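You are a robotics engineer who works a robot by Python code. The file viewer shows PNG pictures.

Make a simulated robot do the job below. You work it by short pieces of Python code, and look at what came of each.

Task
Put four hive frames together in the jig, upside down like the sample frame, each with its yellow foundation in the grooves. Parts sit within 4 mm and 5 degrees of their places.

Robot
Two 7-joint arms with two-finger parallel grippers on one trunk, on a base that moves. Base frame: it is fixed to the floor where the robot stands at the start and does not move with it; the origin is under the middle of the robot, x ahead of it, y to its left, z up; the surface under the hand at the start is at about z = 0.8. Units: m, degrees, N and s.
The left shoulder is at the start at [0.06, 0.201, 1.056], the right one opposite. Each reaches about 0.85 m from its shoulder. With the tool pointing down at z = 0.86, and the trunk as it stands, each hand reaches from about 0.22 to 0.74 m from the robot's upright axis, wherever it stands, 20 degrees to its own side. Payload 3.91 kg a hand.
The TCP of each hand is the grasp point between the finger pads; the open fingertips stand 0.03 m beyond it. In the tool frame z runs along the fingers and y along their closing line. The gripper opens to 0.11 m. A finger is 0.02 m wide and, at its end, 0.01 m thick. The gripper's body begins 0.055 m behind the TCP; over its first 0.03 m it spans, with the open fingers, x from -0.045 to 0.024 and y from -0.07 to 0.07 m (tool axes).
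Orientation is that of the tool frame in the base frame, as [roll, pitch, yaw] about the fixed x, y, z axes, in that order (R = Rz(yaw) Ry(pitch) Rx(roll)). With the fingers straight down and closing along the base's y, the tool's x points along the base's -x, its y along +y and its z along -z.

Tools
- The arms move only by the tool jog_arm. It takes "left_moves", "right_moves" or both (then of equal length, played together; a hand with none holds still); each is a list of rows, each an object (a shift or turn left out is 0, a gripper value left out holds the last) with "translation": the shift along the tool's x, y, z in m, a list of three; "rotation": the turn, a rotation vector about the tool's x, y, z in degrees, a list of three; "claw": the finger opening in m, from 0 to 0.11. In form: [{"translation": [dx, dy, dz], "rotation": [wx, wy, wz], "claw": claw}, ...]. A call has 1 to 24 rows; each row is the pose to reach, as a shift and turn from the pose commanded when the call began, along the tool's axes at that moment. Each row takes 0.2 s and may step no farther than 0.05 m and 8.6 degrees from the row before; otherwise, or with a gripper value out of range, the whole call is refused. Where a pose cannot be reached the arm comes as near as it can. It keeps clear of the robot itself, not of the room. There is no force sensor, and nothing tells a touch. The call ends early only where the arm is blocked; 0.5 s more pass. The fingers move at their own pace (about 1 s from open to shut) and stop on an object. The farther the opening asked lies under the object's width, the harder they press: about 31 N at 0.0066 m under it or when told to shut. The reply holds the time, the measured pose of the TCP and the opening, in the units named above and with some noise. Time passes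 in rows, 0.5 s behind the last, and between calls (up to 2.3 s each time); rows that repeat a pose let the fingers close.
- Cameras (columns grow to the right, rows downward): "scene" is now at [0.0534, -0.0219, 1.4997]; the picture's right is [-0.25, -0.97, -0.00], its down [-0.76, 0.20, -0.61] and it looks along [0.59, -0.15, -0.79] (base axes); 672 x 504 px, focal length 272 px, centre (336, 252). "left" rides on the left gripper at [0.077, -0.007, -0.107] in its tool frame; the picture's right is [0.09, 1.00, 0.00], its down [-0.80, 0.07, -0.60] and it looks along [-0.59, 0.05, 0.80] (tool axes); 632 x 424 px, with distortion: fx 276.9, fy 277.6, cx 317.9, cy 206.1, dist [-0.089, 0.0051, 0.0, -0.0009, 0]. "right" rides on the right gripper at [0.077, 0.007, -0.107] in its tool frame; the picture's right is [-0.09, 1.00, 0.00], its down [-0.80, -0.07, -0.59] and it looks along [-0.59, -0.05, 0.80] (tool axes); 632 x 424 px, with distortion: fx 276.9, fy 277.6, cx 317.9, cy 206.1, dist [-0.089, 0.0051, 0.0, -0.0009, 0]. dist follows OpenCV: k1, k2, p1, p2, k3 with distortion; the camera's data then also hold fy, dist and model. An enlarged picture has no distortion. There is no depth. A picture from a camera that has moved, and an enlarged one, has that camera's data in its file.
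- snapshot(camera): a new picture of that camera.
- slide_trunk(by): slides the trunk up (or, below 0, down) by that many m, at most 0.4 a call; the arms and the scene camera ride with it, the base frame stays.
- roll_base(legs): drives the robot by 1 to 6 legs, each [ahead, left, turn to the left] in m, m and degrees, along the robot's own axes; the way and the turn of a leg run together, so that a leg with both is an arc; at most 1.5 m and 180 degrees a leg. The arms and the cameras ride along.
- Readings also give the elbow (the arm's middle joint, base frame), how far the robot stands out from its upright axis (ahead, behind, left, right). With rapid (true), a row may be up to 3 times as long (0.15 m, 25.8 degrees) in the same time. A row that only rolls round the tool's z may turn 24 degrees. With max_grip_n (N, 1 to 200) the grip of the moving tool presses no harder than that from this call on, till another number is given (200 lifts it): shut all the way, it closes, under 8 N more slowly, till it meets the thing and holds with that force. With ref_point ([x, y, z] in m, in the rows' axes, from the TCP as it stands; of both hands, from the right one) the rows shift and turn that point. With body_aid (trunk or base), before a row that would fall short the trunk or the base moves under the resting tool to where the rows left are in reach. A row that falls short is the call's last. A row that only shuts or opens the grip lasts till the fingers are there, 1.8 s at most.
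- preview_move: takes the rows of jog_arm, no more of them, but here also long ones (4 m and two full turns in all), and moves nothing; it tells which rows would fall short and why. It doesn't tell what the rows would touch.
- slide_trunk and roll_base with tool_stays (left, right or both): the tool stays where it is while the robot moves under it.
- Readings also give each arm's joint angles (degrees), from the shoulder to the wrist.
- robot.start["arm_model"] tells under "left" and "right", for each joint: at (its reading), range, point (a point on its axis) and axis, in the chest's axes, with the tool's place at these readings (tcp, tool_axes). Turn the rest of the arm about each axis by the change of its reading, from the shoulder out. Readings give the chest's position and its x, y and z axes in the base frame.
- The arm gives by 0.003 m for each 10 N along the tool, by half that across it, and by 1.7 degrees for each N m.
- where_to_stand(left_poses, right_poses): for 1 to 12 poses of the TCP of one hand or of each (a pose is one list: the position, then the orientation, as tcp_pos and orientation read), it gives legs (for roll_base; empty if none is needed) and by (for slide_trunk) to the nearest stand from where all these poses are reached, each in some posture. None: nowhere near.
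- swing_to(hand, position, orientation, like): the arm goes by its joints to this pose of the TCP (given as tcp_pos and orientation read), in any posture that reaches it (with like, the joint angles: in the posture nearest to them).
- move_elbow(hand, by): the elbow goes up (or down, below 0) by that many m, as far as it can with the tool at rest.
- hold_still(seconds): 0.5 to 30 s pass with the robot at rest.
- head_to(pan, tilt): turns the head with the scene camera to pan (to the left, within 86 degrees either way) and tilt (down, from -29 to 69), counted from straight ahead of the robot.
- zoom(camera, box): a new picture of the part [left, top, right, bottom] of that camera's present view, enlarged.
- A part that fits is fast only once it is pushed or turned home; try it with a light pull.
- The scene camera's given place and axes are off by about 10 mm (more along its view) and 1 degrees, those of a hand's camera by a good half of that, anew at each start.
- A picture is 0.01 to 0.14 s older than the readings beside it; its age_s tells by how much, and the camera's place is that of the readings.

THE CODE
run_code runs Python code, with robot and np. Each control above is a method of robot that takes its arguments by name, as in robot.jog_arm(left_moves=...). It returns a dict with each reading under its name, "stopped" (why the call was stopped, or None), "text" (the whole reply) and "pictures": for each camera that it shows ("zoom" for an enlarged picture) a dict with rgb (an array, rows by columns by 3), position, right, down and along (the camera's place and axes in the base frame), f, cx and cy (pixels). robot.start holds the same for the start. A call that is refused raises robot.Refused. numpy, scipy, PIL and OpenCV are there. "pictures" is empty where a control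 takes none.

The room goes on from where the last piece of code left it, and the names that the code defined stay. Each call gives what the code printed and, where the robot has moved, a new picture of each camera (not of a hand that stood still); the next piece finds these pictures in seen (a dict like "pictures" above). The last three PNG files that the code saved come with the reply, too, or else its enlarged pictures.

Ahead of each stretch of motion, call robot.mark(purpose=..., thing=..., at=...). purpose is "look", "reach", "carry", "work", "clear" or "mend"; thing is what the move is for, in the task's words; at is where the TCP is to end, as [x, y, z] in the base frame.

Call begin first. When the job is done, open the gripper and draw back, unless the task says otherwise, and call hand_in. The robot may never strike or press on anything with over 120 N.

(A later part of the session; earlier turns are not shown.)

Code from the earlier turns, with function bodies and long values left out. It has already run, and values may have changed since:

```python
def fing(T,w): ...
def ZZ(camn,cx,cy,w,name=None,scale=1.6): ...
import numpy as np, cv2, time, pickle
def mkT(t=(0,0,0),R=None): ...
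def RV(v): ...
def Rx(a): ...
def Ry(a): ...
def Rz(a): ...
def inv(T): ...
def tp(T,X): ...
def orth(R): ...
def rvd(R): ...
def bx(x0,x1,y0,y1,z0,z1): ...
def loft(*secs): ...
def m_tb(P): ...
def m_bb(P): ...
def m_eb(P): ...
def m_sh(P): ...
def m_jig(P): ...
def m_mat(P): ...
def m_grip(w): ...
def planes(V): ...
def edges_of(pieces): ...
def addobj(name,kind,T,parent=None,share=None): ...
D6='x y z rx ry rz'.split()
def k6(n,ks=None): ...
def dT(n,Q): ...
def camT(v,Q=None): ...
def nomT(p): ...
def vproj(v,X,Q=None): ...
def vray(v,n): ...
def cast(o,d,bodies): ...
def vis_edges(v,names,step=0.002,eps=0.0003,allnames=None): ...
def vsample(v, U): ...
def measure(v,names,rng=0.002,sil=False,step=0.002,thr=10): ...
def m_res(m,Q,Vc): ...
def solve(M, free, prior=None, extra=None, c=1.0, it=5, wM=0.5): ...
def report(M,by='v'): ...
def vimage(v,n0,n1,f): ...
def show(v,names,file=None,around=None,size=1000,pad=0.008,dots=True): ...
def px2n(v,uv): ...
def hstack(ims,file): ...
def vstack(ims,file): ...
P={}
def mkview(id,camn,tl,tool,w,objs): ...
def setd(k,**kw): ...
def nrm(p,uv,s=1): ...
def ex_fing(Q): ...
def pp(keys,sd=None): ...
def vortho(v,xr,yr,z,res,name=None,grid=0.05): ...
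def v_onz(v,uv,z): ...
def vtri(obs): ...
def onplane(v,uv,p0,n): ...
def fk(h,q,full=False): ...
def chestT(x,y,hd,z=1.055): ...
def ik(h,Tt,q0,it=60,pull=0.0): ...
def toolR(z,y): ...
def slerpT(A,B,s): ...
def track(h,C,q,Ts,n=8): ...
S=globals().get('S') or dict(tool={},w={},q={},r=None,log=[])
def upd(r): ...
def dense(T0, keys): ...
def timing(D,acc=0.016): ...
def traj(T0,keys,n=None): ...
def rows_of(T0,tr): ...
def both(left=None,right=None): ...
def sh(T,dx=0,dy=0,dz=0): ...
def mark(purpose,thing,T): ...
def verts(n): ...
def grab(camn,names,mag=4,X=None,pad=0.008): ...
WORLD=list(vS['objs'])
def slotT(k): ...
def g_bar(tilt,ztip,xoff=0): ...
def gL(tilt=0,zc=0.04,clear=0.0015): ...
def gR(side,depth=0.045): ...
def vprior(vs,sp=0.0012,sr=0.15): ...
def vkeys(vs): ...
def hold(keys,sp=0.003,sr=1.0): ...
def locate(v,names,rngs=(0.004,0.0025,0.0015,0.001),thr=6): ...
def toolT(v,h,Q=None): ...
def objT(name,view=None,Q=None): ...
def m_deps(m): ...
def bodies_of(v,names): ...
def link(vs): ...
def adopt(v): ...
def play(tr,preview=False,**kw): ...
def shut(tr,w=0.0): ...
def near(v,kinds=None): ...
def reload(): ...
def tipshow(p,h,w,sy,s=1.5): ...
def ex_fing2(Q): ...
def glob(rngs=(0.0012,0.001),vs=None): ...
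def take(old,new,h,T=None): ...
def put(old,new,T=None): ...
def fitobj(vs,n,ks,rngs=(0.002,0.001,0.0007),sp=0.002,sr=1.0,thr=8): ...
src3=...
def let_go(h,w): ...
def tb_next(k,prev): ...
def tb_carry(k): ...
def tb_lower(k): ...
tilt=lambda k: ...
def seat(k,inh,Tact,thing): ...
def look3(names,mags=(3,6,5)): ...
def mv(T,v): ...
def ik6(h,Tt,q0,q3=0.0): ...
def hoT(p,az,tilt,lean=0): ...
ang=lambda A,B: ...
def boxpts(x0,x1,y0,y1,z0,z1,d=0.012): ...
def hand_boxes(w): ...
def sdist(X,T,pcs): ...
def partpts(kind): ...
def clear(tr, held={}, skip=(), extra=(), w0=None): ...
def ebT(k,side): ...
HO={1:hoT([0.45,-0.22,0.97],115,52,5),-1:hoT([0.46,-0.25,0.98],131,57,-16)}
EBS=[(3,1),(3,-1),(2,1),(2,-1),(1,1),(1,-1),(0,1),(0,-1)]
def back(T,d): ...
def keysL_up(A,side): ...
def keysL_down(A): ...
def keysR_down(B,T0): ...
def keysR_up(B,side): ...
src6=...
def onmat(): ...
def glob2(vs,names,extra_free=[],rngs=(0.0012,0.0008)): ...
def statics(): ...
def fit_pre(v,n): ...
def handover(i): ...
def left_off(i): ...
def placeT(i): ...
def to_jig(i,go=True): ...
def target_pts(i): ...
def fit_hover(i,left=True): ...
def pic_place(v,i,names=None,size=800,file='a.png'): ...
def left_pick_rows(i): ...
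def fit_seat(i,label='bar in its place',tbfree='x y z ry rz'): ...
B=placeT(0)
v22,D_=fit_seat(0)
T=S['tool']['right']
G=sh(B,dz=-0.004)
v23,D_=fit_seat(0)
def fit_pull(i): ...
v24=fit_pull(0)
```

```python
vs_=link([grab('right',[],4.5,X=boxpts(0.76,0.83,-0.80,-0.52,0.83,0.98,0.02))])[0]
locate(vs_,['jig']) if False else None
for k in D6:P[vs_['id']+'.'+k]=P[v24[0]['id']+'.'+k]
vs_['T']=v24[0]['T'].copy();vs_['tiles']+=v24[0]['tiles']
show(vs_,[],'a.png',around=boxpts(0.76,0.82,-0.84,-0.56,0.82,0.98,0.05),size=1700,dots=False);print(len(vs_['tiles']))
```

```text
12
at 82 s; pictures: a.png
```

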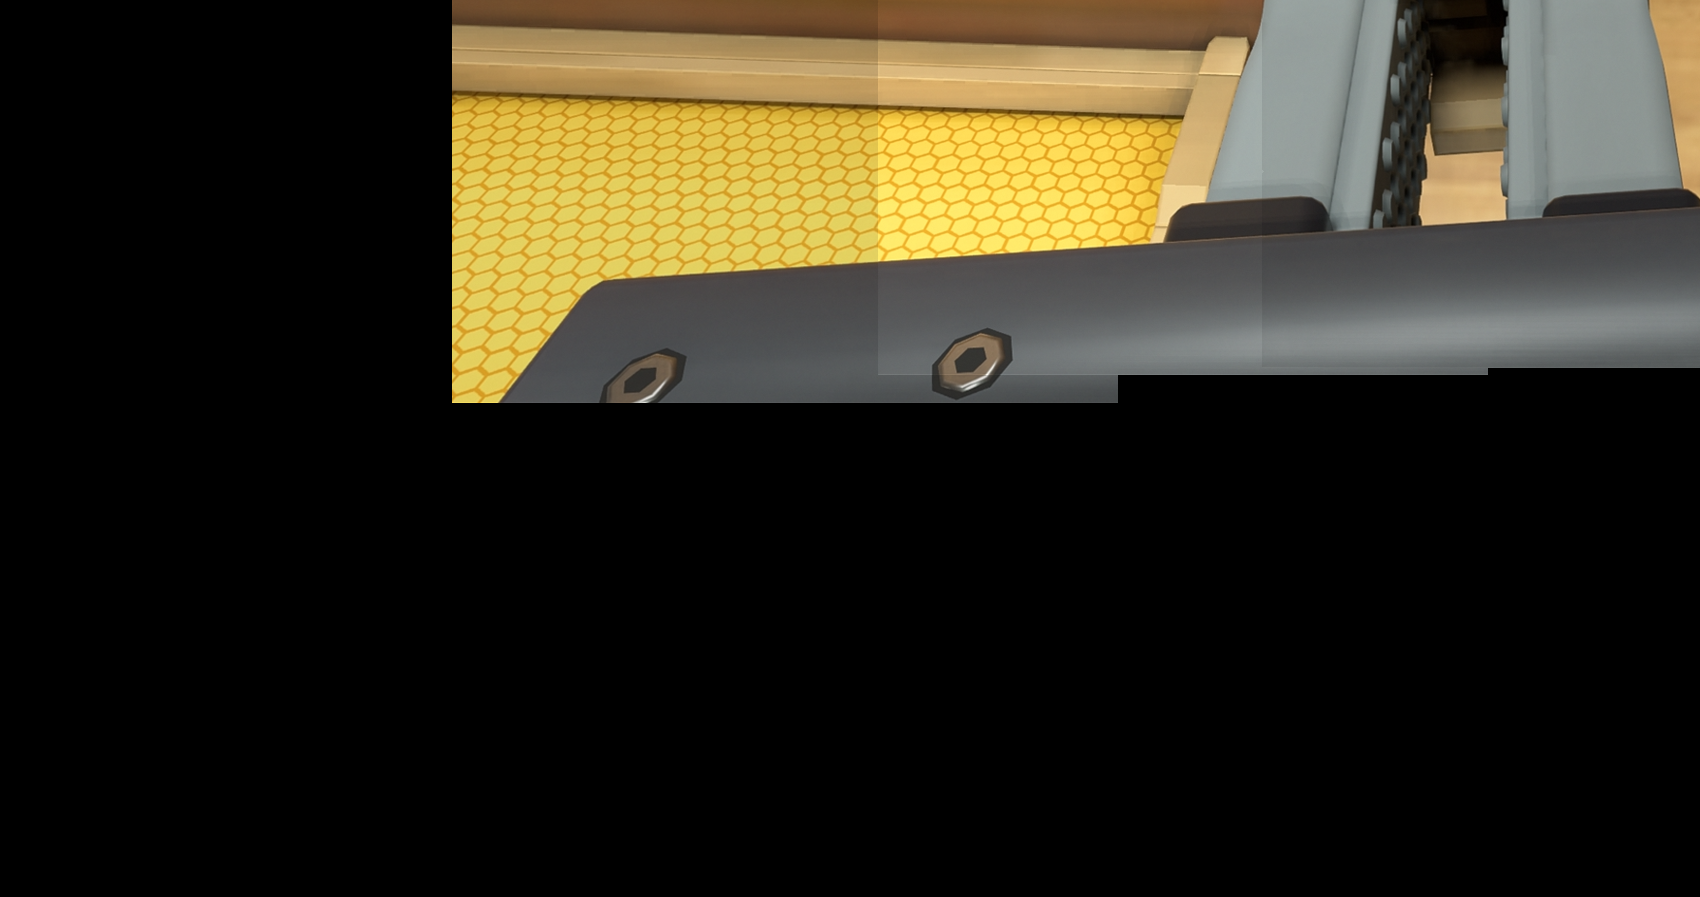

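```python
mark('work','end bar 1 (push home)',B)
play({'right':traj(S['tool']['right'],[dict(T=sh(B,dz=-0.010),v=0.005)])},tol=16)
v25,D_=fit_seat(0)
X_=tp(ebT(3,1),bx(-0.012,0.02,-0.022,0.022,0,0.025))
hstack([show(w,[],around=X_,size=600,pad=0.002,dots=False) for w in(v23[1],v25[1],v23[0],v25[0])],'a.png')
```

```text
right n=4 aim [ 0.6438 -0.5841  0.9368] read-aim mm [-2.5  1.2 10.9] deg [-0.1  0.2  0. ] w=0.0099 q=[ -2.  62.   6.  42. -26.  80.  -4.]
R63 n573 0.13mm | S64 n2123 0.13mm
bar in its place mm [0.3 1.  0.2] deg [0.28 0.14 0.11]
  slip in hand mm [-0.   0.2  0.2] deg [ 0.02  0.01 -0.07]
  top bar mm [-0.5 -0.2  0. ] deg [0. 0. 0.]
  tool over aim mm [-0.5  0.4  9.7] ['53/58 38/38 56/61', '95/95 62/62 42/44'] ['0/0 54/56 104/105', '115/125 76/90 70/85']
at 83 s; pictures: scene, right, a.png
```

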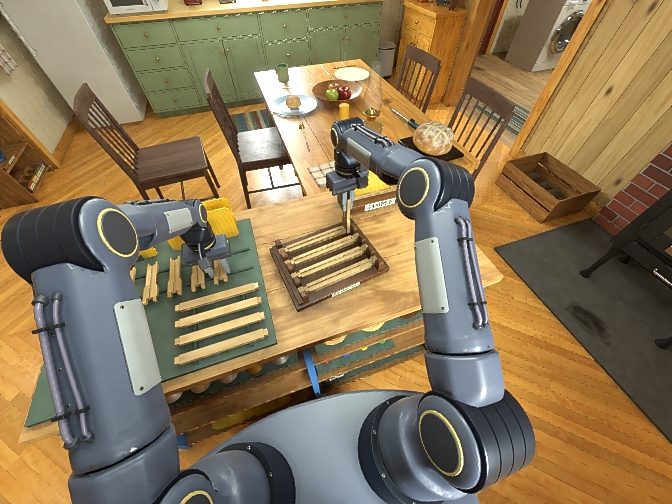

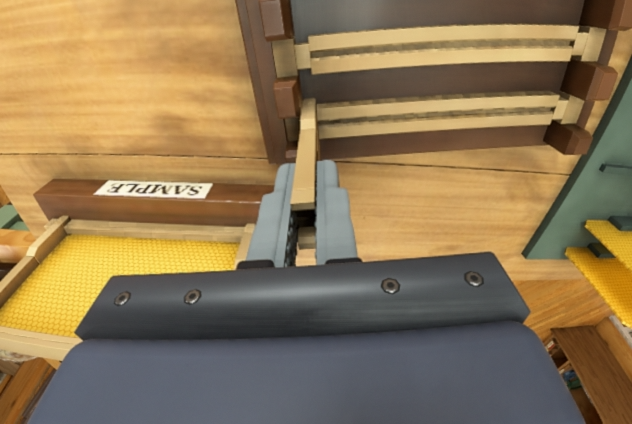

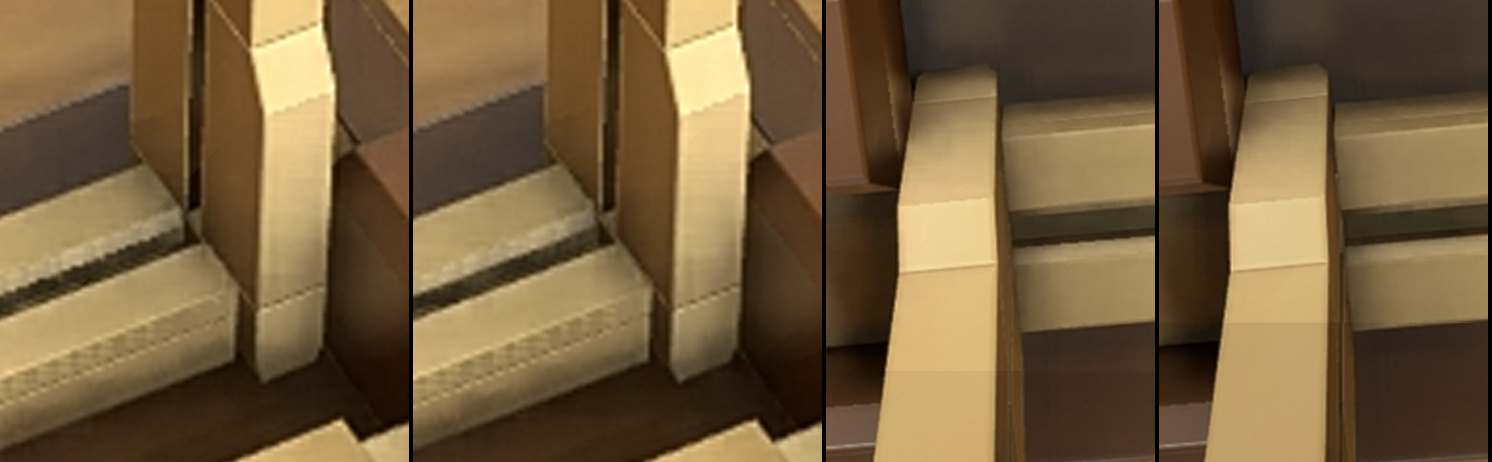

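```python
mark('work','end bar 1 (light pull to try the joint)',sh(B,dz=0.005))
play({'right':traj(S['tool']['right'],[dict(T=sh(B,dz=0.005),v=0.006)])},tol=12)
v26=fit_pull(0)
hstack([show(w,[],around=X_,size=600,pad=0.002,dots=False) for w in(v25[1],v26[1],v25[0],v26[0])],'a.png')
```

```text
right n=3 aim [ 0.6438 -0.5841  0.9518] read-aim mm [-0.6  0.9 -0.1] deg [-0.   0.4  0.1] w=0.0099 q=[ -2.  61.   6.  41. -25.  80.  -4.]
R65 n750 0.14mm | S66 n1896 0.13mm
lift 0 level 0 420
lift 0 level 1 420
lift 0.5 level 0 430
lift 0.5 level 1 262
lift 1 level 0 355
lift 1 level 1 174
R65 n1040 0.09mm | S66 n2114 0.14mm
top bar moved mm [-0.   0.2  0.5] deg [ 0.02 -0.14  0.16]
end bar moved mm [ 0.4 -0.   3.8] deg [0.32 0.1  0.26]
end bar on top bar mm [0.4 0.5 3.1] deg [ 0.34 -0.04  0.1 ]
at 84 s; pictures: scene, right, a.png
```

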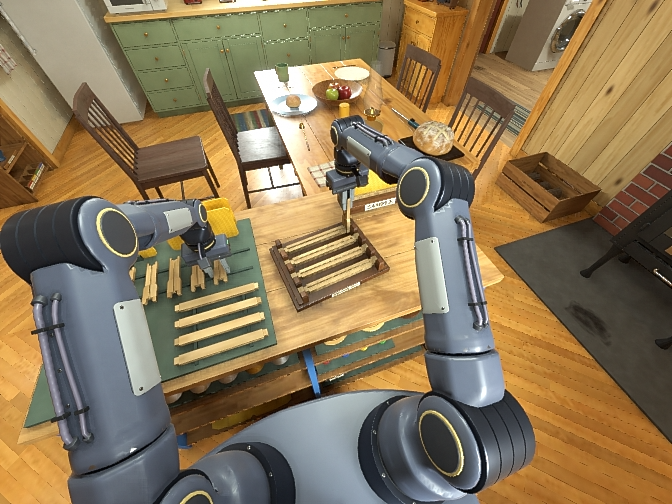

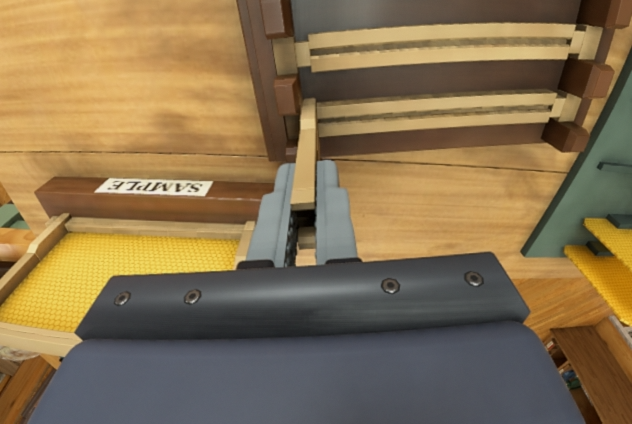

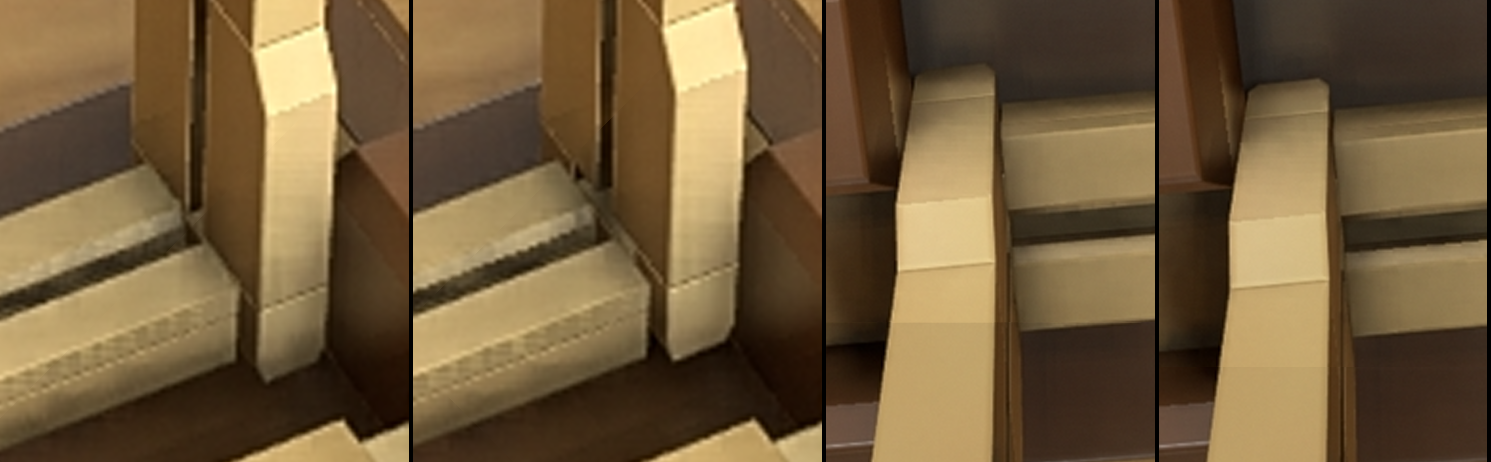

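```python
mark('carry','end bar 1',B)
play({'right':shut(traj(S['tool']['right'],[dict(T=sh(B,dz=-0.0015),v=0.005)]),0.035)},tol=9)
def next_pre(i,opened=False):
    # bar i-1 stands in the jig, bar i is in the left hand
    k,s=EBS[i];kp,sp=EBS[i-1];put('eb%d@R'%(i-1),'eb%d@j'%(i-1),ebT(kp,sp));T=S['tool']['right']
    tr=both(left=keysL_up(S['tool']['left'],s),right=keysR_up(T,s))
    clear(tr,{'left':('eb',objT('eb%d@L'%i))},w0={'right':0.035});r=play(tr,True);assert 'every row is in reach' in r['text']
    if not opened:
        if len(tr['right'])<24:tr={'right':let_go('right',0.035)+tr['right'],'left':[(S['tool']['left'],None)]+tr['left']}
        else:mark('clear','end bar %d'%i,T);play({'right':let_go('right',0.035)},tol=9)
    mark('carry','end bar %d (to the other hand, to stand it up)'%(i+1),HO[s]@gL())
    play(tr);n='eb%d@L'%i
    v=link([grab('left',[n,'jig'],3),grab('right',[n]+[a for a in onmat() if a[:2]=='bb']+['jig'],3.5),grab('scene',[n,'jig','eb%d@j'%(i-1)],6)])
    p='eb%d@j'%(i-1);st_=[a for a in statics() if a!=p]
    for w in v:locate(w,st_)
    sd=joint(v,st_,{n:('x y z rx ry rz',0.0015,1.0),p:('x y z rx ry rz',0.0007,1.0)},rngs=(0.003,0.002,0.0012,0.0008));adopt(v[0]);adopt(v[1])
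    rel(inv(gL()),objT(n),'in left hand');print([cover(w,n) for w in v]);rel(ebT(kp,sp),objT(p),'standing bar');print([cover(w,p) for w in v])
    return v
v27=next_pre(1,True)
hstack([show(v27[0],['eb1@L'],size=600,pad=0.03),show(v27[1],['eb1@L'],size=600,pad=0.03),show(v27[2],['eb0@j'],size=700,pad=0.03)],'a.png')
```

```text
right n=3 aim [ 0.6438 -0.5841  0.9453] read-aim mm [-1.6  1.1  1. ] deg [-0.3  0.   0.1] w=0.0345 q=[ -2.  61.   5.  43. -26.  79.  -3.]
  clear left 10:mat 17:mat 18:eb2@m 26 39 46 52 59 65 72 78 85 89 93 94 97 101 105 107 107 111 114 116 117
  clear right 12:eb0@j 12:eb0@j 20:eb0@j 27 30 34 38 42 46 51 59 55 61 66 71 73 71 70 70 71 76 82 85 86
  clear hands 254 254 253 247 226 198 164 138 117 113 113 127 115 102 96 84 70 58 52 43 35 28 23 21
24 rows; right hand would fall short: row 8, 9, 10, 11, 12, 13, 14, 15, 16, 17, 18, 19, 20, 21, 22, 23, 24 (row 8: joint 6 at its end (1 is at the shoulder); short by 0.011 m and 8.0 degrees; another posture of the arm reaches the last pose; with body_aid the robot looks for a place from which the rows are in reach)
Traceback (most recent call last):
  File "code56", line 20, in <module>
    v27=next_pre(1,True)
  File "code56", line 8, in next_pre
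    clear(tr,{'left':('eb',objT('eb%d@L'%i))},w0={'right':0.035});r=play(tr,True);assert 'every row is in reach' in r['text']
                                                                                         ^^^^^^^^^^^^^^^^^^^^^^^^^^^^^^^^^^^^
AssertionError
at 86 s; pictures: scene, right
```

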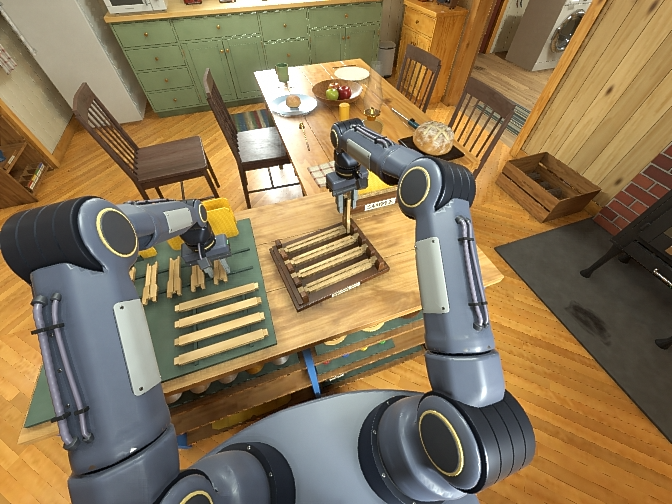

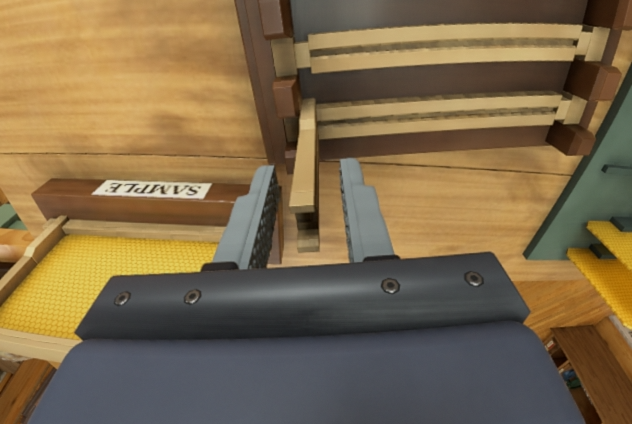

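```python
src3=src3.replace("def dense(T0,keys):","""def stT(A,B,s,piv=-0.1):
    za,zb=A[:3,2],B[:3,2];ax=np.cross(za,zb);n=np.linalg.norm(ax);sw=ax/n*np.arctan2(n,za@zb) if n>1e-9 else np.zeros(3)
    D=(RV(sw)@A[:3,:3]).T@B[:3,:3];tw=np.arctan2(D[1,0],D[0,0]);R=RV(sw*s)@A[:3,:3]@RV([0,0,tw*s])
    return mkT((A[:3,3]+piv*za)*(1-s)+(B[:3,3]+piv*zb)*s-piv*R[:,2],R)
def dense(T0,keys,slerpT=stT):""").replace("v=keys[i].get('v',0.047)","v=keys[i].get('v',0.048)").replace("keys[i+1].get('v',0.047)","keys[i+1].get('v',0.048)")
reload();exec(src6)
s=-1;T=S['tool']['right']
tr=both(left=keysL_up(S['tool']['left'],s),right=keysR_up(T,s));clear(tr,{'left':('eb',objT('eb1@L'))});play(tr,True)
def qs(h,t,q=None):
    q=S['q'][h] if q is None else q;out=[]
    for T,_ in t:q,e=ik(h,inv(S['C'])@T,q);out.append(np.r_[q,e*1000])
    return np.array(out).round(0).astype(int)
print(qs('right',tr['right'])[::3]);print(qs('left',tr['left'])[::3])
```

```text
clear left 10:mat 17:mat 18:eb2@m 25 38 44 50 56 62 68 74 81 85 90 92 95 100 103 106 107 111 114 116 117
  clear right 12:eb0@j 12:eb0@j 20:eb0@j 23:eb0@j 23:eb0@j 24:eb0@j 25 29 39 51 61 69 74 82 87 82 78 75 73 73 76 82 85 86
  clear hands 254 254 252 240 213 179 147 126 135 123 130 119 110 101 91 80 70 59 49 40 33 26 22 21
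24 rows; every row is in reach
[[ -2  61   5  41 -25  81  -4   0]
 [ -4  59   6  35 -22  90   4   0]
 [ -4  56   6  39 -14  92  28   0]
 [ -4  54   6  44  -5  93  51   0]
 [ -4  53   5  48   4  94  74   0]
 [ -4  51   3  52  13  95  97   0]
 [ -5  49   2  57  22  96 119   0]
 [ -6  48   0  61  31  97 140   0]]
[[ -9  56 -17  72  -8  53  10   0]
 [-11  53 -17  73  -8  55   9   0]
 [-12  45 -14  83  -9  50   3   0]
 [-13  37 -10  93 -11  43  -4   0]
 [-13  30  -7 102 -12  36 -11   0]
 [-14  24  -3 110 -14  31 -17   0]
 [-16  17   0 117 -16  26 -22   0]
 [-17  13   2 121 -18  23 -24   0]]
at 86 s; pictures: scene
```

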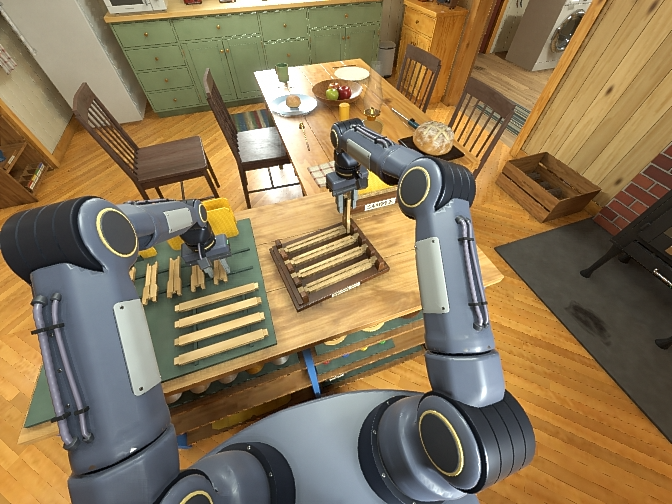

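```python
WORLD.remove('eb0@j');WORLD.append('eb0@R')
v27=next_pre(1,True)
hstack([show(v27[0],['eb1@L'],size=600,pad=0.03),show(v27[1],['eb1@L'],size=600,pad=0.03),show(v27[2],['eb0@j'],size=700,pad=0.03)],'a.png')
```

```text
clear left 10:mat 17:mat 18:eb2@m 25 38 44 50 56 62 68 74 81 85 90 92 95 100 103 106 107 111 114 116 117
  clear right 12:eb0@j 12:eb0@j 20:eb0@j 23:eb0@j 23:eb0@j 24:eb0@j 25 29 39 51 61 70 74 82 87 82 78 75 73 73 76 82 85 86
  clear hands 254 254 252 240 213 179 147 126 135 123 130 119 110 101 91 80 70 59 49 40 33 26 22 21
24 rows; every row is in reach
left n=24 aim [ 0.4634 -0.2707  1.0232] read-aim mm [-0.7  2.1 -0.9] deg [-0.   0.2  0. ] w=0.0341 q=[-17.  12.   3. 122. -18.  23. -24.]
right n=24 aim [ 0.5214 -0.4011  1.0803] read-aim mm [-1.6  2.   0.8] deg [ 0.1  0.5 -0.1] w=0.0345 q=[ -7.  48.  -2.  62.  34.  97. 145.]
L67 n1396 0.13mm | R68 n1505 0.09mm | S69 n2282 0.14mm
  left seen off aim mm [-0.9  0.6  0.3] deg [ 0.05  0.12 -0.07]; off cmd mm [-1.   0.1 -0. ] deg [0.01 0.14 0.01]
  right seen off aim mm [-0.5  0.3 -0. ] deg [0.03 0.3  0.04]; off cmd mm [-0.4  0.2 -0. ] deg [0.03 0.25 0.03]
in left hand mm [-0.1  0.   0.4] deg [ 0.03  0.21 -0.18]
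['116/117 55/55 8/8', '15/15 29/29 94/94', '0/0 46/46 135/136']
standing bar mm [-0.  0. -0.] deg [-0.01  0.04 -0.04]
[None, '0/0 0/0 0/0', '97/97 73/73 96/97']
at 91 s; pictures: scene, right, left, a.png
```

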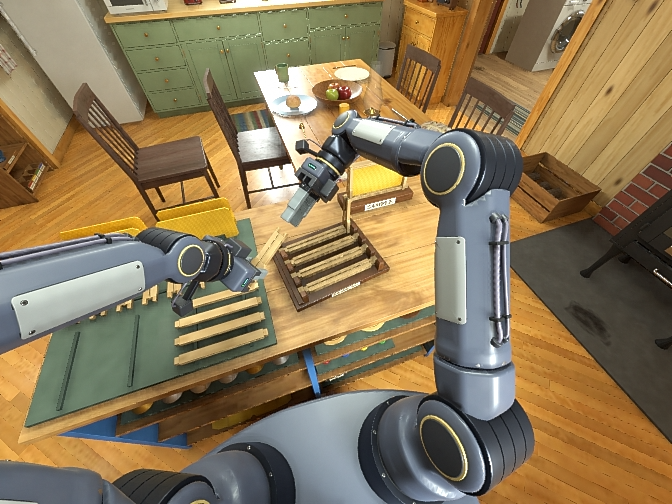

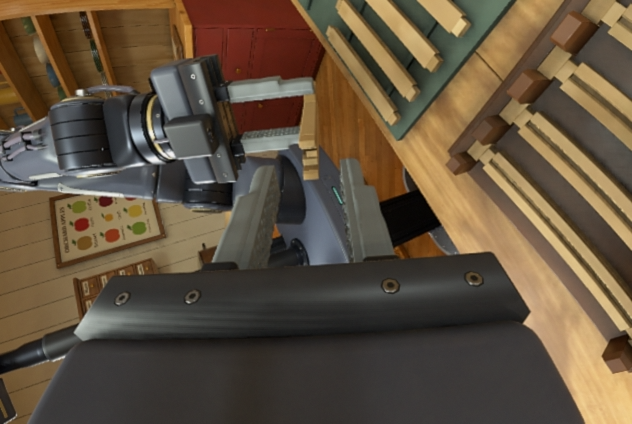

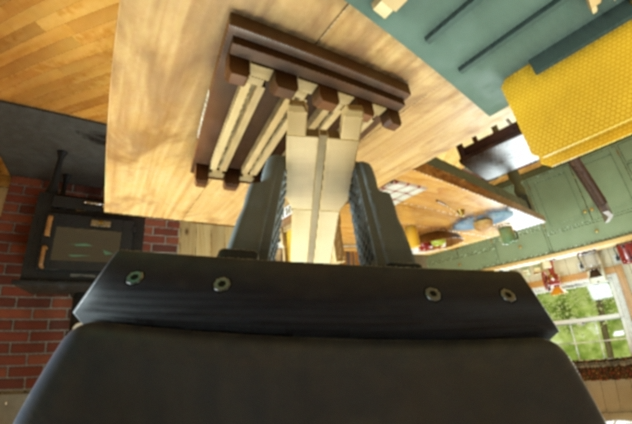

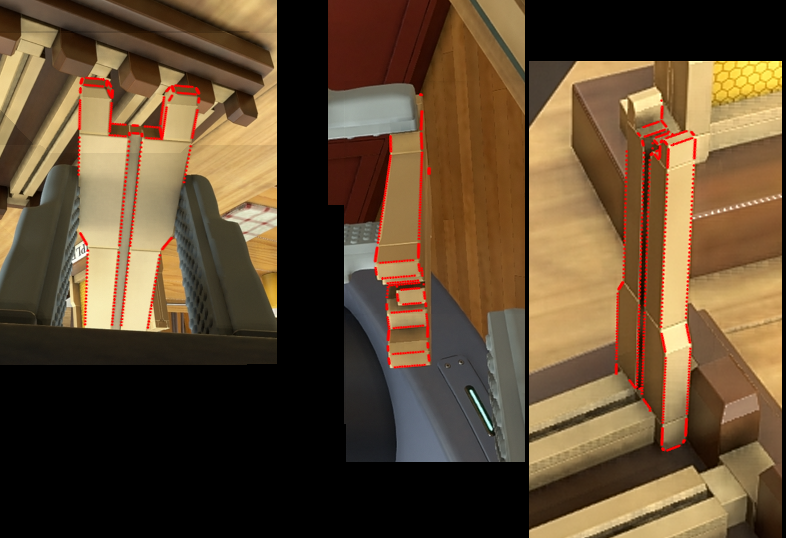

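```python
def take_over(i):
    tr=handover(i);play({'right':tr['right']});assert 0.008<S['w']['right']<0.012
    return left_off(i)
v28=take_over(1);v29=to_jig(1);pic_place(v29,1)
```

```text
right n=6 aim [ 0.4996 -0.3495  1.0469] read-aim mm [-1.9  1.3  1.4] deg [ 0.  -0.1  0.1] w=0.0097 q=[-10.  47.   1.  73.  34.  86. 143.]
left n=4 aim [ 0.45   -0.2557  1.0528] read-aim mm [0.1 0.4 0.5] deg [-0.1  0.1  0. ] w=0.0498 q=[-16.   6.   4. 122. -15.  29. -27.]
L70 n1463 0.13mm | R71 n1222 0.07mm | S72 n2146 0.15mm
  left seen off aim mm [-0.5 -0.4  0.8] deg [-0.07  0.01  0.02]; off cmd mm [-1.4 -0.3  0.7] deg [-0.05  0.14  0.03]
  right seen off aim mm [ 0.3  0.7 -0.9] deg [ 0.04 -0.11  0.13]; off cmd mm [-0.   0.8 -0.8] deg [0.06 0.12 0.14]
in right hand mm [0.5 0.  0.3] deg [-0.03 -0.07 -0.04]
eb1@R.x=-0.03(0.19), eb1@R.y=-0.46(0.20), eb1@R.z=126.16(0.24), eb1@R.rx=0.07(0.08), eb1@R.ry=0.03(0.06), eb1@R.rz=0.04(0.56)
['127/127 58/58 35/35', '49/49 30/30 58/59', '9/9 60/60 36/41']
  clear left 160 158 155 150 144 138 131 123 122 123 126 119 112 105 98 91 85 79 71 56 42 31 24:eb2@m 21:eb2@m
  clear right 90 86 88 91 86 79 73 67 60 55 51 48 45 43 41 40 39 39 40 41 41 32 12:jig 5:jig
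  clear hands 45 45 47 49 51 51 49 55 65 66 68 65 56 64 65 55 64 76 93 103 108 106 106 106
24 rows; every row is in reach
left n=24 aim [ 0.6464 -0.1107  0.8791] read-aim mm [ 0.5  0.1 -1.3] deg [0.  0.1 0. ] w=0.0498 q=[ -4.  51. -16.  72.  -9.  56.   4.]
right n=24 aim [ 0.6325 -0.3734  0.9856] read-aim mm [-2.8  1.4  1.2] deg [-0.   0.  -0.4] w=0.0097 q=[-21.  64.   6.  44. -24.  82.  18.]
R74 n604 0.13mm | S75 n2009 0.13mm | L73 n847 0.04mm
  right seen off aim mm [ 0.2  1.1 -0.4] deg [ 0.03 -0.06 -0.18]; off cmd mm [ 0.2  1.  -0.3] deg [ 0.02 -0.05 -0.16]
  left seen off aim mm [ 1.5  0.4 -0.4] deg [ 0.01  0.04 -0.06]; off cmd mm [ 1.   0.3 -0.1] deg [-0.01  0.08 -0.05]
bar over its place mm [-1.6  0.4 38.6] deg [ 0.07  0.02 -0.32]
['48/49 29/30 50/58', '89/90 38/38 48/53']
at 101 s; pictures: scene, right, left, a.png
```

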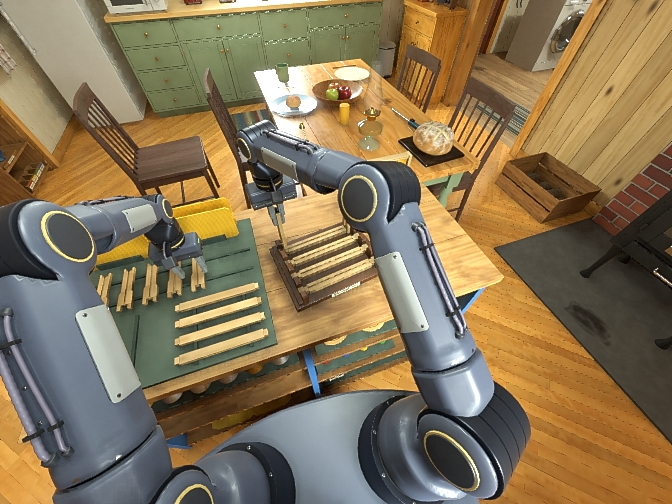

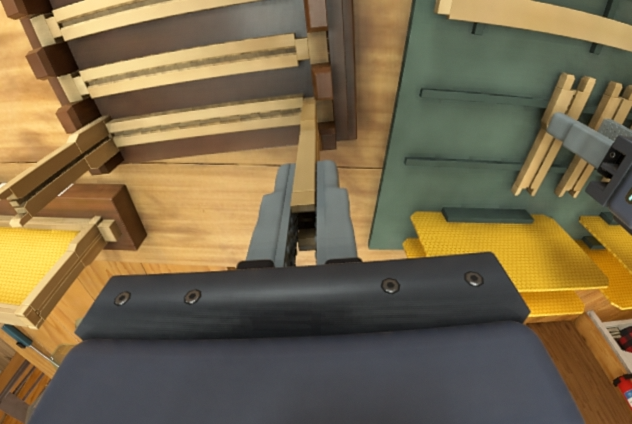

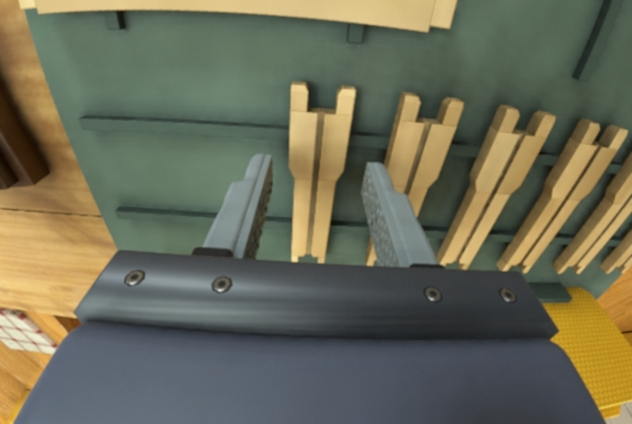

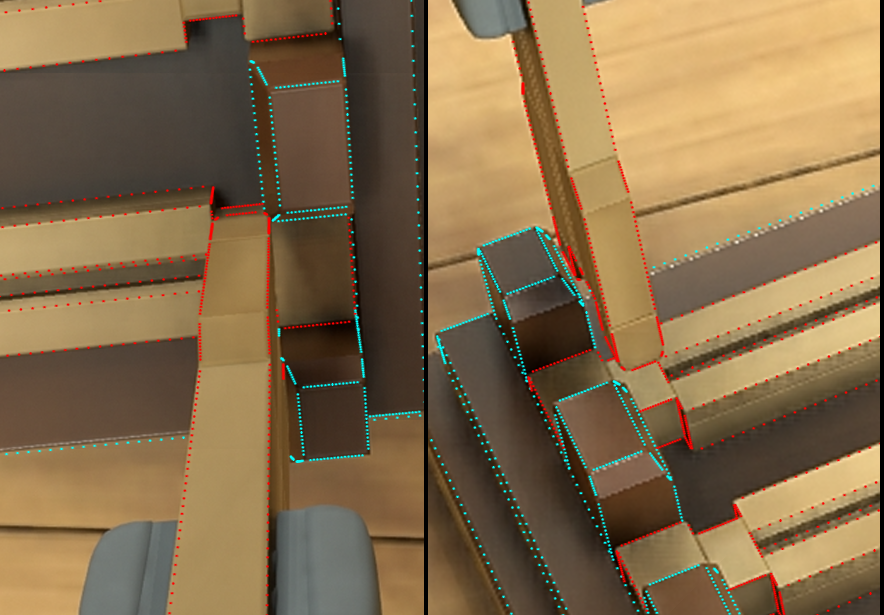

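```python
def seat_eb(i):
    k,s=EBS[i];B=ebT(k,s)@mkT([-0.0002,0,0])@inv(objT('eb%d@R'%i))
    mark('carry','end bar %d'%(i+1),B)
    tr={'right':traj(S['tool']['right'],[dict(T=sh(B,dz=0.03),r=0.003,v=0.01),dict(T=sh(B,dz=-0.0015),v=0.008)])}
    if i<7:tr['left']=left_pick_rows(i+1)
    try:play(tr,tol=6)
    finally:
        if i<7:assert 0.032<S['w']['left']<0.037;take('eb%d@m'%(i+1),'eb%d@L'%(i+1),'left')
    v,D=fit_seat(i);assert abs(D[2,3])<0.0016 and np.abs(D[:2,3]).max()<0.0016
    return v
v30=seat_eb(1);pic_place(v30,1)
```

```text
right n=6 aim [ 0.6325 -0.3737  0.9451] read-aim mm [-0.9 -1.6  2.8] deg [ 0.  -0.1 -0.2] w=0.0097 q=[-19.  65.   8.  47. -26.  77.  18.]
left n=6 aim [ 0.6464 -0.1107  0.8491] read-aim mm [-1.7  0.5 -0.7] deg [-0.1  0.1 -0.1] w=0.0340 q=[ -2.  54. -16.  73.  -9.  52.   4.]
R76 n596 0.12mm | S77 n1915 0.14mm
bar in its place mm [ 0.  -0.3  0.7] deg [ 0.12  0.06 -0.06]
  slip in hand mm [-0.2 -0.5  0.6] deg [ 0.    0.06 -0.03]
  top bar mm [-0.   0.1  0. ] deg [0.   0.   0.15]
  tool over aim mm [ 0.  -0.7  1.6] ['42/45 30/30 52/58', '48/50 37/38 48/52'] ['88/92 78/79 0/0', '74/86 81/90 67/84']
at 103 s; pictures: scene, right, left, a.png
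```

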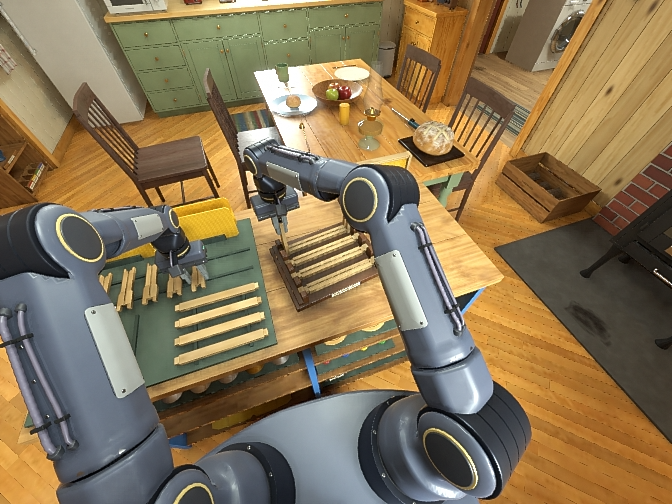

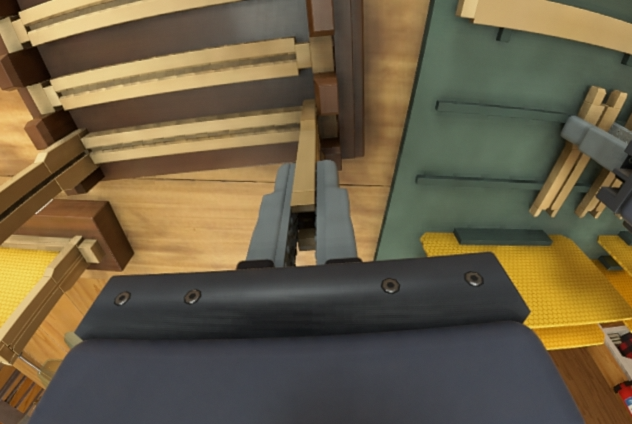

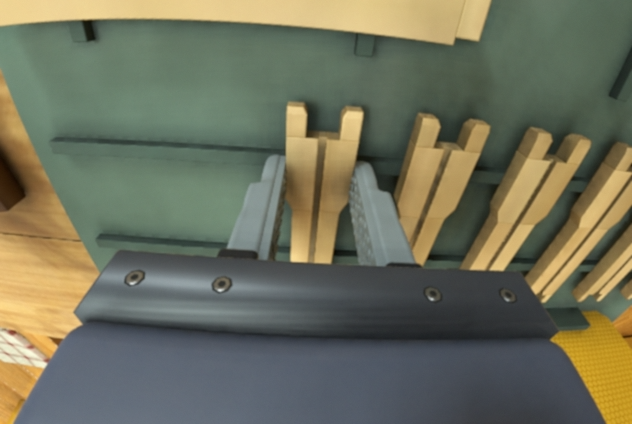

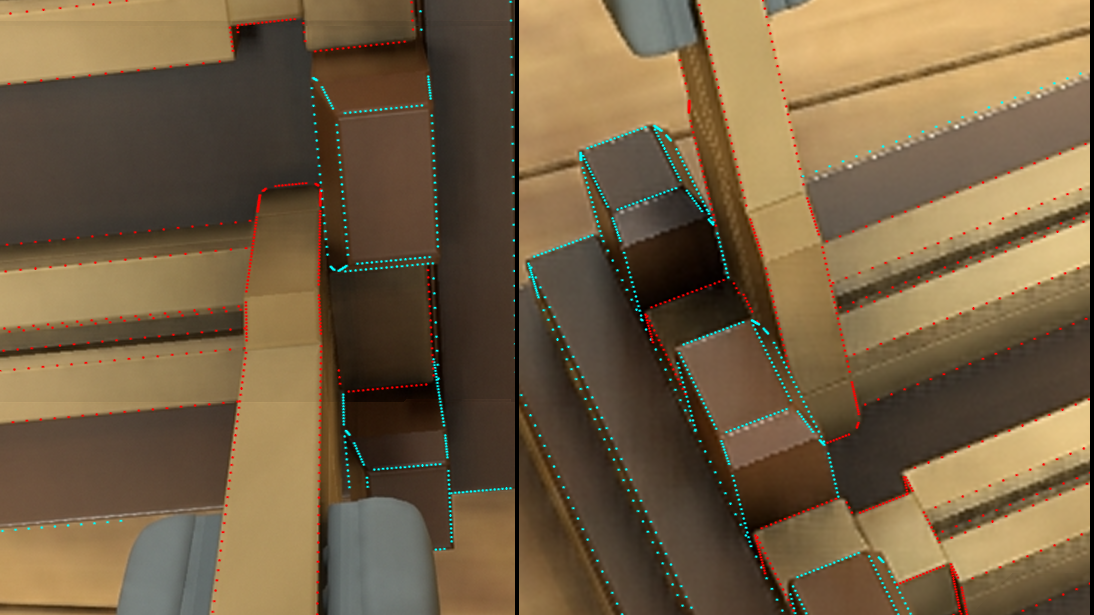

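```python
src6=src6.replace("    for k,v in out.items():print('  clear',k,' '.join(v))","""    for k,v in out.items():
        best={}
        for a in v:
            d,_,nm=a.partition(':');best[nm]=min(best.get(nm,999),int(d))
        print('  clear',k,best);out[k]=best
    for k,b in out.items():
        for nm,d in b.items():assert d>=(-2 if nm in('jig','mat') or nm[:2]=='tb' else dmin),(k,nm,d)
    return out""").replace("extra=(),w0=None):","extra=(),w0=None,dmin=7):");exec(src6);open('lib6.py','w').write(src6)
def cycle(i):
    a=next_pre(i);D=inv(inv(gL()))@objT('eb%d@L'%i);assert np.abs(D[:3,3]).max()<0.004
    b=take_over(i);c=to_jig(i);D=inv(ebT(*EBS[i]))@objT('eb%d@R'%i,c[0]);assert np.abs(D[:2,3]).max()<0.003 and np.abs(rvd(D[:3,:3])).max()<1.5
    d=seat_eb(i);pic_place(d,i,size=600)
    for w in a+b+c:w['tiles']=[]
    return d
v31=cycle(2)
```

```text
clear left {'mat': 17, 'eb3@m': 24, '': 43}
  clear right {'eb1@j': 12, '': 26}
  clear hands {'': 21}
12 rows; every row is in reach
right n=13 aim [ 0.5287 -0.3492  1.0875] read-aim mm [-2.2 -0.9  1.3] deg [-0.   0.1  0.2] w=0.0350 q=[-1. 56. 32. 53.  6. 98. -7.]
left n=13 aim [ 0.4595 -0.2322  1.0154] read-aim mm [-1.   0.   0.4] deg [ 0.1 -0.   0.3] w=0.0340 q=[ 13.  10.  21. 123.  13.  25. -58.]
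L78 n1414 0.14mm | R79 n2260 0.09mm | S80 n2409 0.15mm
  left seen off aim mm [-0.6  0.2  0.3] deg [ 0.18 -0.1   0.15]; off cmd mm [-0.2  0.3  0.3] deg [ 0.17 -0.06  0.13]
  right seen off aim mm [-0.3 -0.1  0.7] deg [-0.04  0.12  0.09]; off cmd mm [-0.1  0.5  0.4] deg [-0.02  0.08 -0.01]
in left hand mm [0.4 0.2 1.3] deg [ 0.26  0.08 -0.08]
['116/117 55/55 8/8', '17/17 42/42 100/102', '22/22 65/70 132/133']
standing bar mm [ 0.4  0.2 -0.1] deg [ 0.05 -0.03 -0.32]
['28/28 27/30 3/3', '99/104 64/64 22/22', '56/57 44/45 29/29']
right n=6 aim [ 0.5022 -0.3055  1.0489] read-aim mm [-2.1  0.4  1.5] deg [-0.   0.1 -0.2] w=0.0097 q=[-1. 55. 32. 65.  7. 86. -7.]
left n=4 aim [ 0.4497 -0.2126  1.0433] read-aim mm [ 0.3  0.5 -0.3] deg [-0.2  0.3  0.2] w=0.0496 q=[ 16.   4.  21. 123.  16.  32. -60.]
L81 n1522 0.17mm | R82 n1075 0.09mm | S83 n2403 0.16mm
  left seen off aim mm [-0.4 -0.7 -0.3] deg [-0.04  0.15  0.08]; off cmd mm [-0.5 -0.3  0. ] deg [0.13 0.08 0.19]
  right seen off aim mm [-0.6 -0.6 -0.5] deg [-0.11  0.08 -0.27]; off cmd mm [-0.7 -0.1 -0.1] deg [-0.11  0.14 -0.26]
in right hand mm [ 0.4 -0.4  0.1] deg [ 0.25 -0.17 -0.08]
eb2@R.x=-0.35(0.17), eb2@R.y=0.39(0.18), eb2@R.z=126.44(0.23), eb2@R.rx=-0.17(0.08), eb2@R.ry=0.25(0.07), eb2@R.rz=0.08(0.48)
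['128/130 57/58 32/32', '62/62 37/37 50/53', '70/72 77/83 30/34']
  clear left {'': 31, 'eb3@m': 21}
  clear right {'': 28, 'eb0@j': 20, 'jig': 5}
  clear hands {'': 50}
12 rows; every row is in reach
left n=12 aim [ 0.6519 -0.0478  0.8791] read-aim mm [-0.4 -0.1 -0.2] deg [ 0.1 -0.1  0. ] w=0.0496 q=[  7.  48.  -9.  71. -15.  57.   0.]
right n=12 aim [ 0.5905 -0.5876  0.9859] read-aim mm [-0.8 -0.9  1.7] deg [ 0.3 -0.1  0. ] w=0.0097 q=[  1.  48.   9.  60. -27.  76.  -0.]
R85 n653 0.12mm | S86 n2407 0.16mm | L84 n797 0.03mm
  right seen off aim mm [ 0.7 -0.6  0.1] deg [ 0.14 -0.12  0.  ]; off cmd mm [ 0.4 -0.6  0. ] deg [ 0.1  -0.06 -0.07]
  left seen off aim mm [-0.1 -0.4  0.1] deg [ 0.03  0.   -0.01]; off cmd mm [-0.2 -0.5 -0.4] deg [0.07 0.02 0.03]
bar over its place mm [-0.6 -0.8 39.2] deg [-0.11 -0.08  0.01]
['62/62 36/37 52/57', '109/111 62/62 32/39']
right n=6 aim [ 0.5905 -0.5877  0.9453] read-aim mm [-2.9  0.6  4.1] deg [0.1 0.2 0. ] w=0.0097 q=[  2.  50.   8.  63. -28.  71.   0.]
left n=6 aim [ 0.6519 -0.0478  0.8491] read-aim mm [-1.1  0.9  0.7] deg [0.1 0.2 0.1] w=0.0338 q=[  8.  52.  -9.  71. -15.  54.   0.]
R87 n628 0.11mm | S88 n2266 0.15mm
bar in its place mm [0.3 0.6 0.5] deg [ 0.11 -0.08  0.3 ]
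  slip in hand mm [0.2 0.2 0.4] deg [-0.03 -0.05  0.11]
  top bar mm [ 0.3 -0.1  0. ] deg [0.   0.   0.08]
  tool over aim mm [-0.8  0.3  1.6] ['57/58 36/37 51/57', '96/96 60/60 29/42'] ['0/0 50/53 103/104', '127/127 84/90 77/86']
at 115 s; pictures: scene, right, left, a.png
```

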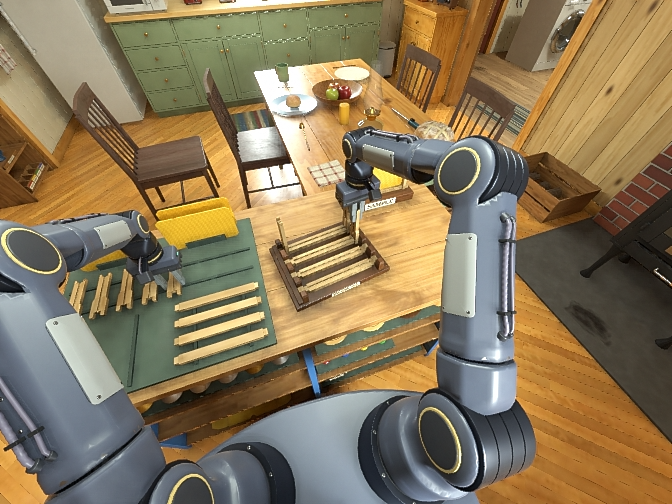

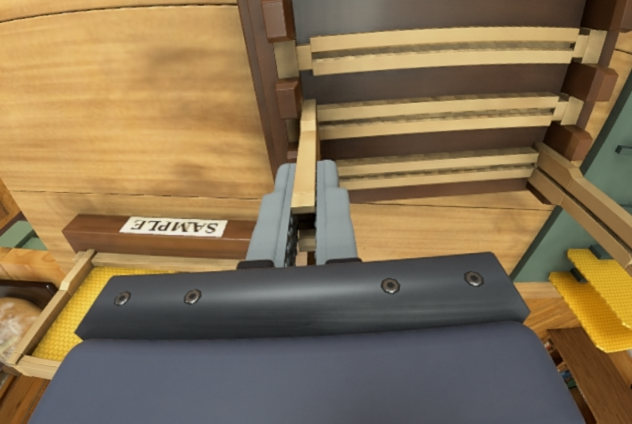

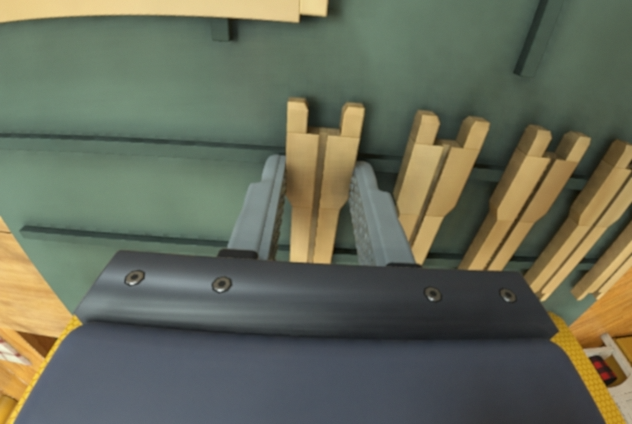

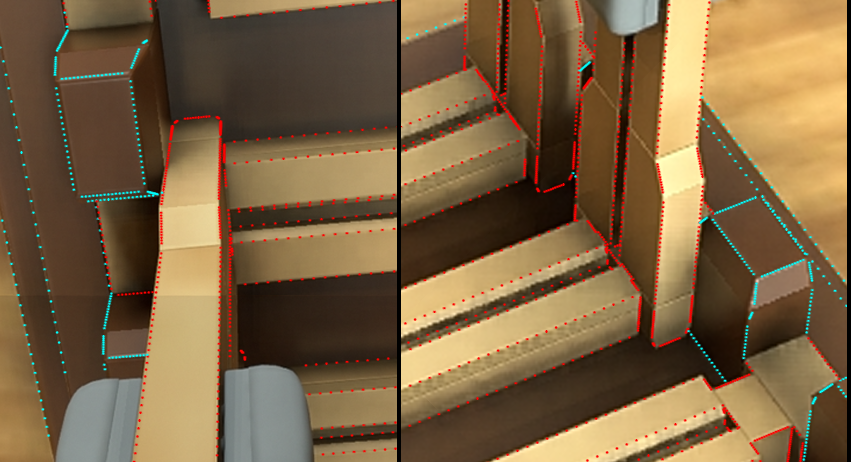

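```python
import io,contextlib
def quiet(f,*a,keep=('standing','in left','in right','over its','in its','clear','STOP','short','tool over'),**k):
    b=io.StringIO()
    try:
        with contextlib.redirect_stdout(b):return f(*a,**k)
    except BaseException:
        keep=None;raise
    finally:
        for l in b.getvalue().splitlines():
            if keep is None or any(x in l for x in keep):print(l)
v32=quiet(cycle,3);print(S['q'])
```

```text
clear left {'mat': 10, 'eb4@m': 18, '': 25}
  clear right {'eb2@j': 12, '': 25}
  clear hands {'': 21}
24 rows; every row is in reach
right n=1 aim [ 0.5905 -0.5877  0.9453] read-aim mm [-3.4  0.1  1.5] deg [ 0.1  0.1 -0.1] w=0.0349 q=[  2.  50.   8.  63. -28.  70.   0.]
left n=24 aim [ 0.4634 -0.2707  1.0232] read-aim mm [-0.1  0.4 -2.7] deg [-0.1  0.1 -0.1] w=0.0338 q=[ -9.  13.  12. 122. -24.  23. -20.]
right n=24 aim [ 0.5214 -0.4011  1.0803] read-aim mm [-1.4  1.1  1.8] deg [-0.2  0.1  0.2] w=0.0349 q=[ -7.  48.  -1.  62.  34.  97. 145.]
L89 n1455 0.12mm | R90 n1614 0.08mm | S91 n2438 0.16mm
  left seen off aim mm [-1.1 -0.7 -1.7] deg [ 0.02  0.08 -0.09]; off cmd mm [-1.1 -0.3  1.5] deg [ 0.07  0.07 -0.14]
  right seen off aim mm [-0.9 -0.5 -0.7] deg [-0.17  0.08  0.14]; off cmd mm [-0.8 -0.5 -0.6] deg [-0.16  0.07  0.13]
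in left hand mm [-0.2 -0.1 -0.5] deg [-0.12  0.02 -0.04]
['116/119 54/54 12/12', '16/16 29/29 94/94', '0/0 42/42 135/136']
standing bar mm [0.2 0.1 0.1] deg [-0.26  0.14 -0.1 ]
['0/0 7/7 46/48', '0/0 0/0 0/0', '96/96 71/73 122/123']
right n=6 aim [ 0.4992 -0.3503  1.044 ] read-aim mm [-0.9  1.8  1. ] deg [ 0.3 -0.  -0.1] w=0.0097 q=[-10.  47.  -0.  73.  35.  86. 142.]
left n=4 aim [ 0.4499 -0.2569  1.0509] read-aim mm [ 0.9 -0.1 -1.4] deg [-0.   0.1  0.1] w=0.0501 q=[ -7.   7.  14. 122. -18.  29. -25.]
L92 n1617 0.14mm | R93 n1214 0.08mm | S94 n2228 0.16mm
  left seen off aim mm [ 0.3 -0.6  0.3] deg [-0.09  0.    0.04]; off cmd mm [-1.3 -0.9  4.6] deg [ 0.02  0.05 -0.14]
  right seen off aim mm [ 1.   0.6 -0.1] deg [ 0.28  0.03 -0.12]; off cmd mm [ 0.2  0.2 -0.6] deg [0.11 0.1  0.01]
in right hand mm [ 0.2  1.  -0.1] deg [ 0.22  0.05 -0.01]
eb3@R.x=-0.98(0.19), eb3@R.y=-0.23(0.20), eb3@R.z=126.63(0.24), eb3@R.rx=-0.05(0.08), eb3@R.ry=-0.22(0.06), eb3@R.rz=0.01(0.54)
['127/128 57/58 35/35', '49/49 30/30 58/59', '0/0 58/58 37/42']
  clear left {'': 31, 'eb4@m': 21}
  clear right {'': 29, 'eb1@j': 21, 'jig': 5}
  clear hands {'': 45}
24 rows; every row is in reach
left n=24 aim [0.6574 0.0152 0.8791] read-aim mm [ 1.   3.3 19.4] deg [-0.  -0.  -0.1] w=0.0501 q=[ 12.  47. -10.  66. -13.  61.  -8.]
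right n=24 aim [ 0.58   -0.3767  0.9861] read-aim mm [-1.6  0.5  1.7] deg [-0.2 -0.1  0.1] w=0.0097 q=[-20.  54.  10.  63. -27.  75.  23.]
Traceback (most recent call last):
  File "code62", line 12, in <module>
    v32=quiet(cycle,3);print(S['q'])
  File "code62", line 6, in quiet
    with contextlib.redirect_stdout(b):return f(*a,**k)
                                              ~^^^^^^^^
  File "code61", line 12, in cycle
    b=take_over(i);c=to_jig(i);D=inv(ebT(*EBS[i]))@objT('eb%d@R'%i,c[0]);assert np.abs(D[:2,3]).max()<0.003 and np.abs(rvd(D[:3,:3])).max()<1.5
                     ~~~~~~^^^
  File "code49", line 10, in to_jig
    play(tr)
    ~~~~^^^^
RuntimeError: off aim or stopped: time_s: 130.4
left_tcp_pos: [0.6585, 0.0178, 0.8998]
left_orientation: [179.9, 0.1, 174.8]
left_width: 0.0501
left_joint angles: [12.5, 46.9, -9.9, 65.8, -13.4, 61.4, -8.3]
left_elbow: [0.3797, 0.0037, 1.2552]
right_tcp_pos: [0.5799, -0.3762, 0.9878]
right_orientation: [-179.7, -0.1, -177.1]
right_width: 0.0097
right_joint angles: [-19.8, 53.7, 9.9, 63.4, -27.1, 74.7, 23.2]
right_elbow: [0.3062, -0.5074, 1.2788]
left joints allow a turn about the tool's z of: [180.0, -210.0]
right joints allow a turn about the tool's z of: [190.0, -210.0]
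trunk travel left (down, up): [-0.5, 0.09]
robot x, y, heading: [0.0259, -0.2681, -10.0]
stands out: [0.619, 0.287, 0.452, 0.291]
chest position: [0.0284, -0.2703, 1.056]
chest axes: [[0.9846, -0.1747, -0.0027], [0.1747, 0.9846, -0.0009], [0.0028, 0.0004, 1.0]]
head pan, tilt: [-14.6, 52.1]
at 130 s; pictures: scene, right, left, 902_zoom.png, 903_zoom.png, 904_zoom.png
```

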